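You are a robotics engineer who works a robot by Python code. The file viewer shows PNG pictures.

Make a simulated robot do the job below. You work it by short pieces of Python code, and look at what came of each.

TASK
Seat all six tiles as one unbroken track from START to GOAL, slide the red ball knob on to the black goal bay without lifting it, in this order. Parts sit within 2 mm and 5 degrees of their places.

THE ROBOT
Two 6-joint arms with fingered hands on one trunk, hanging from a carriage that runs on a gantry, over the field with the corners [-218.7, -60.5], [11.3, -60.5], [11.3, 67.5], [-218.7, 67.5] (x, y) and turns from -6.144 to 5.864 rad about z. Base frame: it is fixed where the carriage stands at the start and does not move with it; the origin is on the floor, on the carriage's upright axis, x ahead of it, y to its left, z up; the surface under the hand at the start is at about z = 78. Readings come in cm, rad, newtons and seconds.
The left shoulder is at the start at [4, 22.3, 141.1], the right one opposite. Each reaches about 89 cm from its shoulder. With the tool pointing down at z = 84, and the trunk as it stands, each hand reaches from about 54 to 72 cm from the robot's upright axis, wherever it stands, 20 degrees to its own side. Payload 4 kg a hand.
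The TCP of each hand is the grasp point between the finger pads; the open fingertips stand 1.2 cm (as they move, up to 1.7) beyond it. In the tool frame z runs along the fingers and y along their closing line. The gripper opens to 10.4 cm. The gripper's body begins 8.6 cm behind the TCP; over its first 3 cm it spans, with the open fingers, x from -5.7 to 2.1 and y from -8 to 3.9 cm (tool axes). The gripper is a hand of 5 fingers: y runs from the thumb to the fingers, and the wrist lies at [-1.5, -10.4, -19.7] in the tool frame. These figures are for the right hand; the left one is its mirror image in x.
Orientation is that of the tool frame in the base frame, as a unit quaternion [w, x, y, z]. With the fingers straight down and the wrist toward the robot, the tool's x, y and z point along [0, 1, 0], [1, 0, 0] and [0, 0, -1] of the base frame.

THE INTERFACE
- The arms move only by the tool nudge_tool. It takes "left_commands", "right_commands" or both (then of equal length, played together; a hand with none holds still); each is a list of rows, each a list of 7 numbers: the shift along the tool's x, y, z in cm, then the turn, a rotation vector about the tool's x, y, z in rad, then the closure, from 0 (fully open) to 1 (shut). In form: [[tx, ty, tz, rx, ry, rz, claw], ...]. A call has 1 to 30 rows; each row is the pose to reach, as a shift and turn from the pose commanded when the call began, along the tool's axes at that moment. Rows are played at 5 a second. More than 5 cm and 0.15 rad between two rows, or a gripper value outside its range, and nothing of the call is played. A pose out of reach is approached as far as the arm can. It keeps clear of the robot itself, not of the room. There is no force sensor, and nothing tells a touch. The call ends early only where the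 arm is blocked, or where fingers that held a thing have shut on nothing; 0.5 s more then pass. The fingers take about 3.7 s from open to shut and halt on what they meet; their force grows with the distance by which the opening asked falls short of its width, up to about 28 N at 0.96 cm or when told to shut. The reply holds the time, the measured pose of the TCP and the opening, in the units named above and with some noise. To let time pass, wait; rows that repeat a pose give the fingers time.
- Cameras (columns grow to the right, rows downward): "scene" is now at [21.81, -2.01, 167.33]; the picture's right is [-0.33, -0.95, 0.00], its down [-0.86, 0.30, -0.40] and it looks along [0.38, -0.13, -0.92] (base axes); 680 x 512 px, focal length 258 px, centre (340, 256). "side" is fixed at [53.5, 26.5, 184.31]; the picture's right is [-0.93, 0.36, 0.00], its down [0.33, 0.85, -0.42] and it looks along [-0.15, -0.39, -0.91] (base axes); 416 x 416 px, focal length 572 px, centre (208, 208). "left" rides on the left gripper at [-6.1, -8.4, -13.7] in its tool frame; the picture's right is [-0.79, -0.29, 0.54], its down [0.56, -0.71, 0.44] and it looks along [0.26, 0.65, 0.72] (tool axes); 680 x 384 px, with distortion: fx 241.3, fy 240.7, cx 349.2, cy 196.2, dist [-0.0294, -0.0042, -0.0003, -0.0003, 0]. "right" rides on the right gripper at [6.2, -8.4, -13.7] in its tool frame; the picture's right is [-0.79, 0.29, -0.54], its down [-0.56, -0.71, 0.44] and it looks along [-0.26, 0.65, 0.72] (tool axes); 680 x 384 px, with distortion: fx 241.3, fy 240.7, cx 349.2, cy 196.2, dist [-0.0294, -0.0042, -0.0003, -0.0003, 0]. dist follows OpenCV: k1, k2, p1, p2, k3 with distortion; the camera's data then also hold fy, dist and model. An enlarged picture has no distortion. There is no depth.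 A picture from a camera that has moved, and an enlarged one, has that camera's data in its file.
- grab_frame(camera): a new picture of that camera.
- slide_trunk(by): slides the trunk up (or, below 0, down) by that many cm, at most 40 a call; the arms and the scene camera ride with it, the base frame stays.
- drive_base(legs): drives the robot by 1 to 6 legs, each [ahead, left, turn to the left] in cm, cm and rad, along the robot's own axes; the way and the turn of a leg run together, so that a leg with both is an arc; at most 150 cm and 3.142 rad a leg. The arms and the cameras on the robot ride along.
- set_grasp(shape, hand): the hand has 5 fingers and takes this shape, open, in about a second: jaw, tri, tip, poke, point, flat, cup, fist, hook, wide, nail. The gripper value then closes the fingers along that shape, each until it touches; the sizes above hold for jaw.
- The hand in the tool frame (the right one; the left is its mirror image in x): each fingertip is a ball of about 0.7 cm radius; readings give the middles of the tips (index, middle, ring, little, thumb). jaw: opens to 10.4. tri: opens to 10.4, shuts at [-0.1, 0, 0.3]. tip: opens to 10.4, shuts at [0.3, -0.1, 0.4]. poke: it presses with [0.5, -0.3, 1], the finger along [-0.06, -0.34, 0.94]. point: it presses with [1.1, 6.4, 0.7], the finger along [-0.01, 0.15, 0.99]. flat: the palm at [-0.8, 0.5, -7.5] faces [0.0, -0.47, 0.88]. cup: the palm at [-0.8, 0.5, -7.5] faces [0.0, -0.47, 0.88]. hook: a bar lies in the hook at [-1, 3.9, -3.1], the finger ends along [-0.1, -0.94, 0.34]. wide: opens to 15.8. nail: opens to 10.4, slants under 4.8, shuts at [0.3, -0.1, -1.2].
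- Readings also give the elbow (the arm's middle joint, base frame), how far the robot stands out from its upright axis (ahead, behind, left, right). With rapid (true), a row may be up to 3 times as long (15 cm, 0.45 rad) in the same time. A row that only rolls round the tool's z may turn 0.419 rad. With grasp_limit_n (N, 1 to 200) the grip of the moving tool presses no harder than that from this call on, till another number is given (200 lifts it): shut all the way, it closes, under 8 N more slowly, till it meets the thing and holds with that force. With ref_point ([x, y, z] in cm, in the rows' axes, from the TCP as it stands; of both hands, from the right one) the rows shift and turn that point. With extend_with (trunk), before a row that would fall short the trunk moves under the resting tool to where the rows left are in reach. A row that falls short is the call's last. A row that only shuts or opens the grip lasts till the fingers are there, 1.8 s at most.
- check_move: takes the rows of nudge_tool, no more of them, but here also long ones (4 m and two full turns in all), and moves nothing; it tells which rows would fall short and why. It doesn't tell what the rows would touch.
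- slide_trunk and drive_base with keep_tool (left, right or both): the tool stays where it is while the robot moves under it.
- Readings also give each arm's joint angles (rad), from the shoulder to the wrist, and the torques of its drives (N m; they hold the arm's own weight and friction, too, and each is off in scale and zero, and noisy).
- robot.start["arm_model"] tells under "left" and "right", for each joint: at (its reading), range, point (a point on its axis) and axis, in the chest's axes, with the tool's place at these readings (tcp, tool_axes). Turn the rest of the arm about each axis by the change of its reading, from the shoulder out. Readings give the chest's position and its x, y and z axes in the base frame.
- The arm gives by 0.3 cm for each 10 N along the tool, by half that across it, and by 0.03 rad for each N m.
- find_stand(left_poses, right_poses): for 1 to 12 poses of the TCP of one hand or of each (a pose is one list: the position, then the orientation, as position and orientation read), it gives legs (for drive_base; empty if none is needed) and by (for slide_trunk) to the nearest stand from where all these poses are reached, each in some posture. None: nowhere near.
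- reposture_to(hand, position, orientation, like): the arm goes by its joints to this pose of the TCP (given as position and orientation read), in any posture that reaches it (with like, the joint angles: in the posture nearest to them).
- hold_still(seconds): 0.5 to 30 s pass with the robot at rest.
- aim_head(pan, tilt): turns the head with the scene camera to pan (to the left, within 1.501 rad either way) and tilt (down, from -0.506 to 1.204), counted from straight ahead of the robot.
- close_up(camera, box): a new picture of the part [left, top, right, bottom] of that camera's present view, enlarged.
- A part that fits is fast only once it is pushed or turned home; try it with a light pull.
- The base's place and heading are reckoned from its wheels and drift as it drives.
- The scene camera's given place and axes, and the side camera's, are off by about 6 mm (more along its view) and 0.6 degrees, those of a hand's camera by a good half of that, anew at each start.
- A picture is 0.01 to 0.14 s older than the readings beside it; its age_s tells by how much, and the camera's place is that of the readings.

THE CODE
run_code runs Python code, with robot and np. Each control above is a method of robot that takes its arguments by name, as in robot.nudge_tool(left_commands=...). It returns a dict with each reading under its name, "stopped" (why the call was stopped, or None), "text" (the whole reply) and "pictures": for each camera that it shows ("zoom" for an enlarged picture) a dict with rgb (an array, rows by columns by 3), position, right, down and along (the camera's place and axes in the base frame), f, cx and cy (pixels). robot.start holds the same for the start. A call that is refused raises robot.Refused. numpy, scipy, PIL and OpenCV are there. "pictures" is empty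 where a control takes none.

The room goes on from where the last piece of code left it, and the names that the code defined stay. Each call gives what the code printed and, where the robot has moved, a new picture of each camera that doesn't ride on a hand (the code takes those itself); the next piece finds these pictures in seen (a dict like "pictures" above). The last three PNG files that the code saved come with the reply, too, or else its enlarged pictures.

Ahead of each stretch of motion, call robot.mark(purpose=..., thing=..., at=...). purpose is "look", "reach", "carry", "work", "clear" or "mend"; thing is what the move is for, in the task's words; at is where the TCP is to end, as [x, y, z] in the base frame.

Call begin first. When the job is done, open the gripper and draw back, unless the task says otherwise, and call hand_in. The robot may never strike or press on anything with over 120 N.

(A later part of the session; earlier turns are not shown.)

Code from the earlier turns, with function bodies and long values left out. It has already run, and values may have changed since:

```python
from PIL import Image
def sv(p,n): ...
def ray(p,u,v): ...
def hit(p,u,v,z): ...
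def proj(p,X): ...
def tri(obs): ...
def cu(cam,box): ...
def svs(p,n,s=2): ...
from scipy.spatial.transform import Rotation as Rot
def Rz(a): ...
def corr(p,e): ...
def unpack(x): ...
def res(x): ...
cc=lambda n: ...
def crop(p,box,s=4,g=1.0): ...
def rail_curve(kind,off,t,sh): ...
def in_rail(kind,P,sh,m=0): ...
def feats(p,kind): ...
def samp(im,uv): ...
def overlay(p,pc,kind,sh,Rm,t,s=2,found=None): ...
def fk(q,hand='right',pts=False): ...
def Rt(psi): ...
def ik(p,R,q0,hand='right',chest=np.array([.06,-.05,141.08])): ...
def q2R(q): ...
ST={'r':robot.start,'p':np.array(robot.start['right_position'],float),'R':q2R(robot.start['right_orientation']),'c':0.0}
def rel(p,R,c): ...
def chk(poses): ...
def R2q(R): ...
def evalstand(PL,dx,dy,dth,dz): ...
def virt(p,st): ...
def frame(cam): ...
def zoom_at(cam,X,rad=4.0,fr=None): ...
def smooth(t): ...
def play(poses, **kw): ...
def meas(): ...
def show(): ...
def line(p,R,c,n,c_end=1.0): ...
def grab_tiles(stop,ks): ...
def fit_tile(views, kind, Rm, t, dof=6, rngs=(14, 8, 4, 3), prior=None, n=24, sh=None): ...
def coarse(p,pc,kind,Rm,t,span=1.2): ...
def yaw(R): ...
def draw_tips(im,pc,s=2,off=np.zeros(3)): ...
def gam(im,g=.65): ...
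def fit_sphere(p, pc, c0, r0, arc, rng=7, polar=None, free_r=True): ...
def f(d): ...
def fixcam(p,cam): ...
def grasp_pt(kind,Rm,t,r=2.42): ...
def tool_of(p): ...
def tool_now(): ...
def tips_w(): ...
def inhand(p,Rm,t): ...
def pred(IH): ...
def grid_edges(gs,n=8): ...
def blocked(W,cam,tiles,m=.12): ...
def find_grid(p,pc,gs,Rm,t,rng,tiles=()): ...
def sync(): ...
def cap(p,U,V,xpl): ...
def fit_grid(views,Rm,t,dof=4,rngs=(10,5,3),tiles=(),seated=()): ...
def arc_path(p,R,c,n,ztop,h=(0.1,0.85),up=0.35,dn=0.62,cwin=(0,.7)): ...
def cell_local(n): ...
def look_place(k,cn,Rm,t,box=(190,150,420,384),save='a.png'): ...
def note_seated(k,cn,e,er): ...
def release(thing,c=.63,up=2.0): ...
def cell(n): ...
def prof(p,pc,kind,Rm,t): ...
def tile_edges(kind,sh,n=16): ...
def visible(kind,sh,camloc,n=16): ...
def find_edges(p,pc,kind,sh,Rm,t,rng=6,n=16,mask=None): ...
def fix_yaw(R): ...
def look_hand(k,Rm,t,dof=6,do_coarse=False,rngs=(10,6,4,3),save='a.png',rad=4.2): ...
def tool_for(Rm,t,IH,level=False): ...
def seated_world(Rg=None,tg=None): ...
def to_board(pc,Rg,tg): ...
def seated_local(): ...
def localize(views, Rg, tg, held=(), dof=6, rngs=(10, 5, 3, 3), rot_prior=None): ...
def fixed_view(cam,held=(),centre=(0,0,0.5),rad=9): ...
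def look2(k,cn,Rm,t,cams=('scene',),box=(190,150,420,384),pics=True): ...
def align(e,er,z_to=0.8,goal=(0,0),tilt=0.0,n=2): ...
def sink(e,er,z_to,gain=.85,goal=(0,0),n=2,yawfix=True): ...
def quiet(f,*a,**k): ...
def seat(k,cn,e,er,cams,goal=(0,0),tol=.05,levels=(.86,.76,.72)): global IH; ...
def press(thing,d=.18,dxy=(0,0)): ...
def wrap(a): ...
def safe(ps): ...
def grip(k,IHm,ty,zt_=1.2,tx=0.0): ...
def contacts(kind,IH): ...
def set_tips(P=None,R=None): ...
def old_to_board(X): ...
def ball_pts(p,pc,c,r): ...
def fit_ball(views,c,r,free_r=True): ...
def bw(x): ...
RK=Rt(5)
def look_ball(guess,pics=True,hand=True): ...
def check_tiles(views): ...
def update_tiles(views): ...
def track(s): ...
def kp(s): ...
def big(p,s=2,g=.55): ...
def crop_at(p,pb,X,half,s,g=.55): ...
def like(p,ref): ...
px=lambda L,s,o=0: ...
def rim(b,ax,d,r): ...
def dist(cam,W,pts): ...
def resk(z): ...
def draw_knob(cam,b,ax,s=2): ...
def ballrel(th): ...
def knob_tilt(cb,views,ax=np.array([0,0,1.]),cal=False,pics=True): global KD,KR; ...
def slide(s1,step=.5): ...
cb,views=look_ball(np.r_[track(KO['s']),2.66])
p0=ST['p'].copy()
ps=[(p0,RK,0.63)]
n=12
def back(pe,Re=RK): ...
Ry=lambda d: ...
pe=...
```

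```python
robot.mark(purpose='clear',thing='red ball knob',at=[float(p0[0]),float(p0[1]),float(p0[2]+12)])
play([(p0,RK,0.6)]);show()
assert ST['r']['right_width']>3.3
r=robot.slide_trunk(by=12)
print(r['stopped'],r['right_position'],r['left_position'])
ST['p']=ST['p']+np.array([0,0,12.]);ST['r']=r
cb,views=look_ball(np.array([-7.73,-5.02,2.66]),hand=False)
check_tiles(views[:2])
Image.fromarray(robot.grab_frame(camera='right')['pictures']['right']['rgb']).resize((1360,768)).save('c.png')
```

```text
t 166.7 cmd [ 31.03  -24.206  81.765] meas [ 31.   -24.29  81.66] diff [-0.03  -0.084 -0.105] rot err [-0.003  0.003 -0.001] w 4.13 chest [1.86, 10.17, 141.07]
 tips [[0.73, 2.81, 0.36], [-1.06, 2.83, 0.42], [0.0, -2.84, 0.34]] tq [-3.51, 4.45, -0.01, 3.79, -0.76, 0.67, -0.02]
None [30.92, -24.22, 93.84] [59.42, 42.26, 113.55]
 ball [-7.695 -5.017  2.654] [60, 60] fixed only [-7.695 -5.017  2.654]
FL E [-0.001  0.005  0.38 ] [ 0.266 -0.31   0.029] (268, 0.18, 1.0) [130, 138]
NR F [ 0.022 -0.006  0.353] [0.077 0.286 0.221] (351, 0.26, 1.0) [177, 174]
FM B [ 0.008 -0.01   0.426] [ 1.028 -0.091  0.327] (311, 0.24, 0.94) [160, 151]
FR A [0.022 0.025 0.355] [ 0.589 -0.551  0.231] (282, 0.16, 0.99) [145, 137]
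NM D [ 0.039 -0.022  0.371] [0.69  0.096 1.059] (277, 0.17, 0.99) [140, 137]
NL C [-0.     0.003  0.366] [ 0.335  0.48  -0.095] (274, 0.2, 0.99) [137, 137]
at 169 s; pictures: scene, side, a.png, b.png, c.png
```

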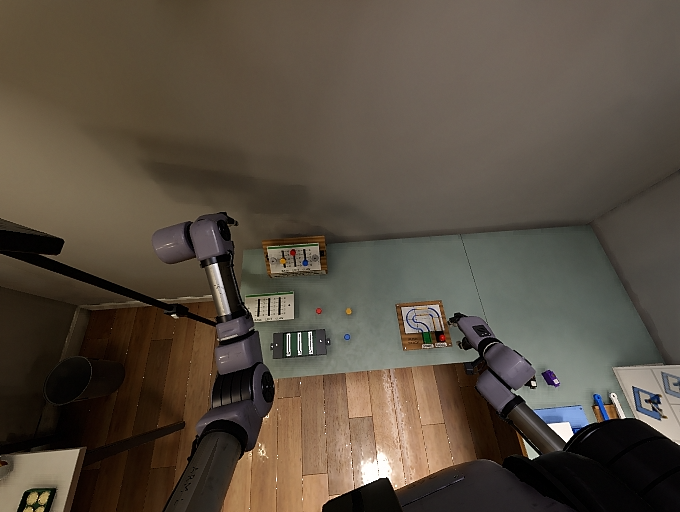

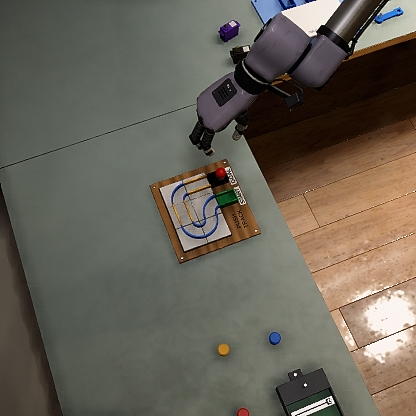

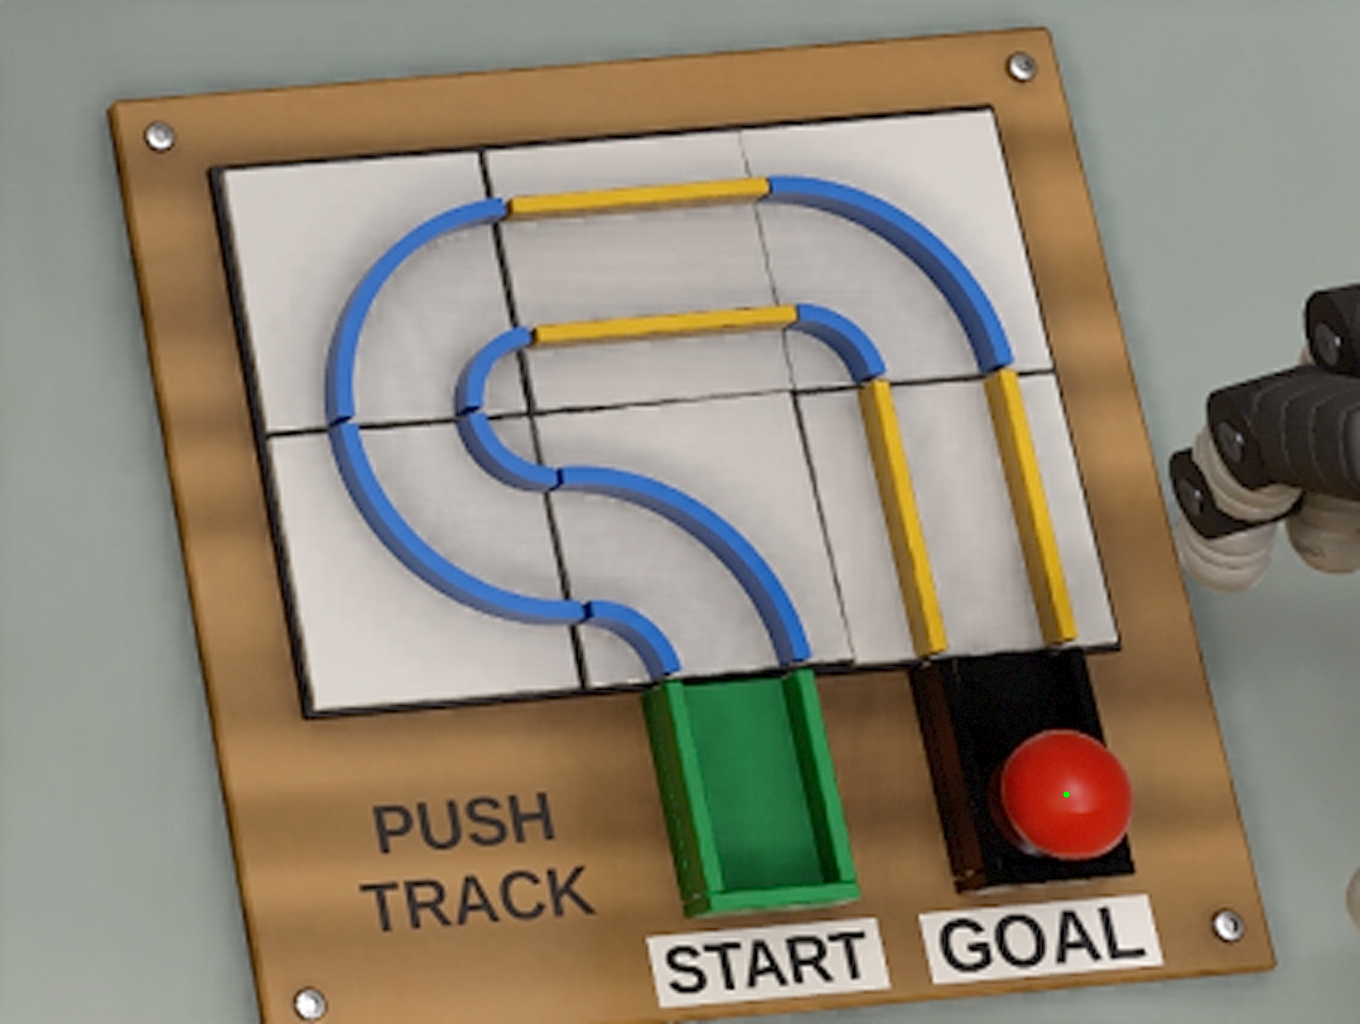

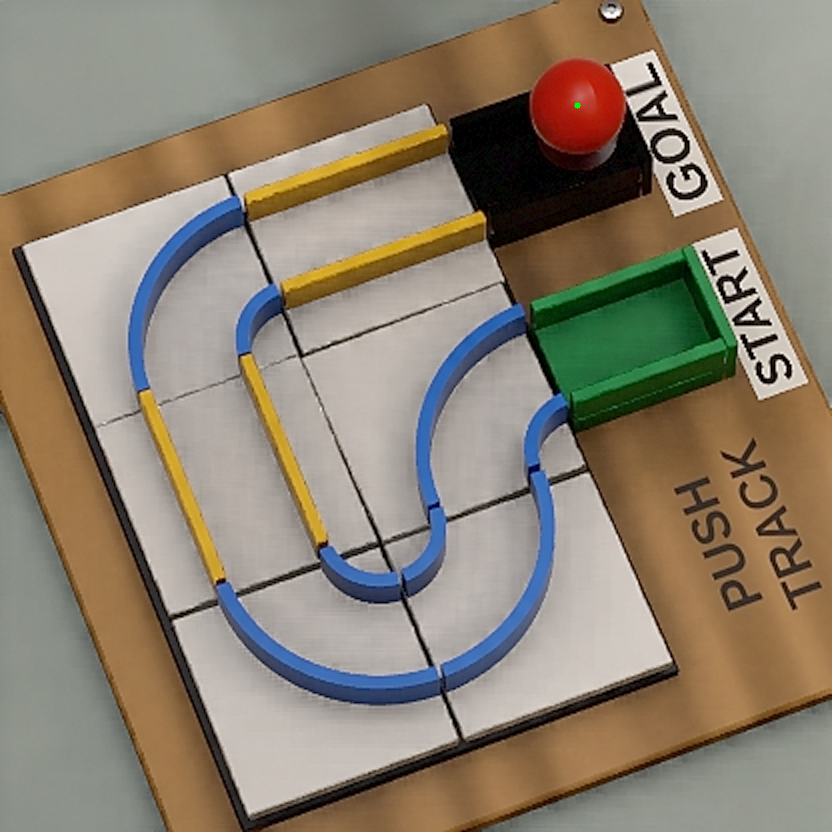

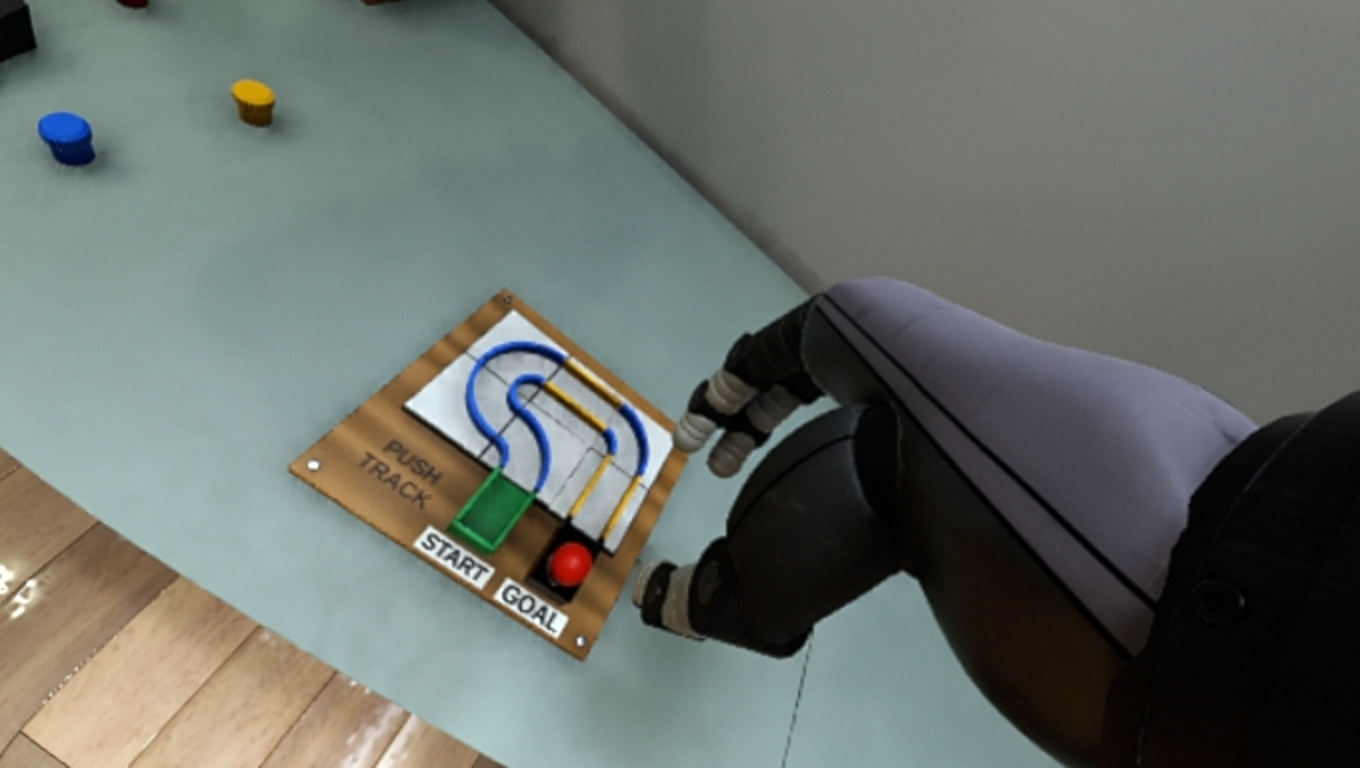

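Request:
hand_in()

```text
Handed in.
```

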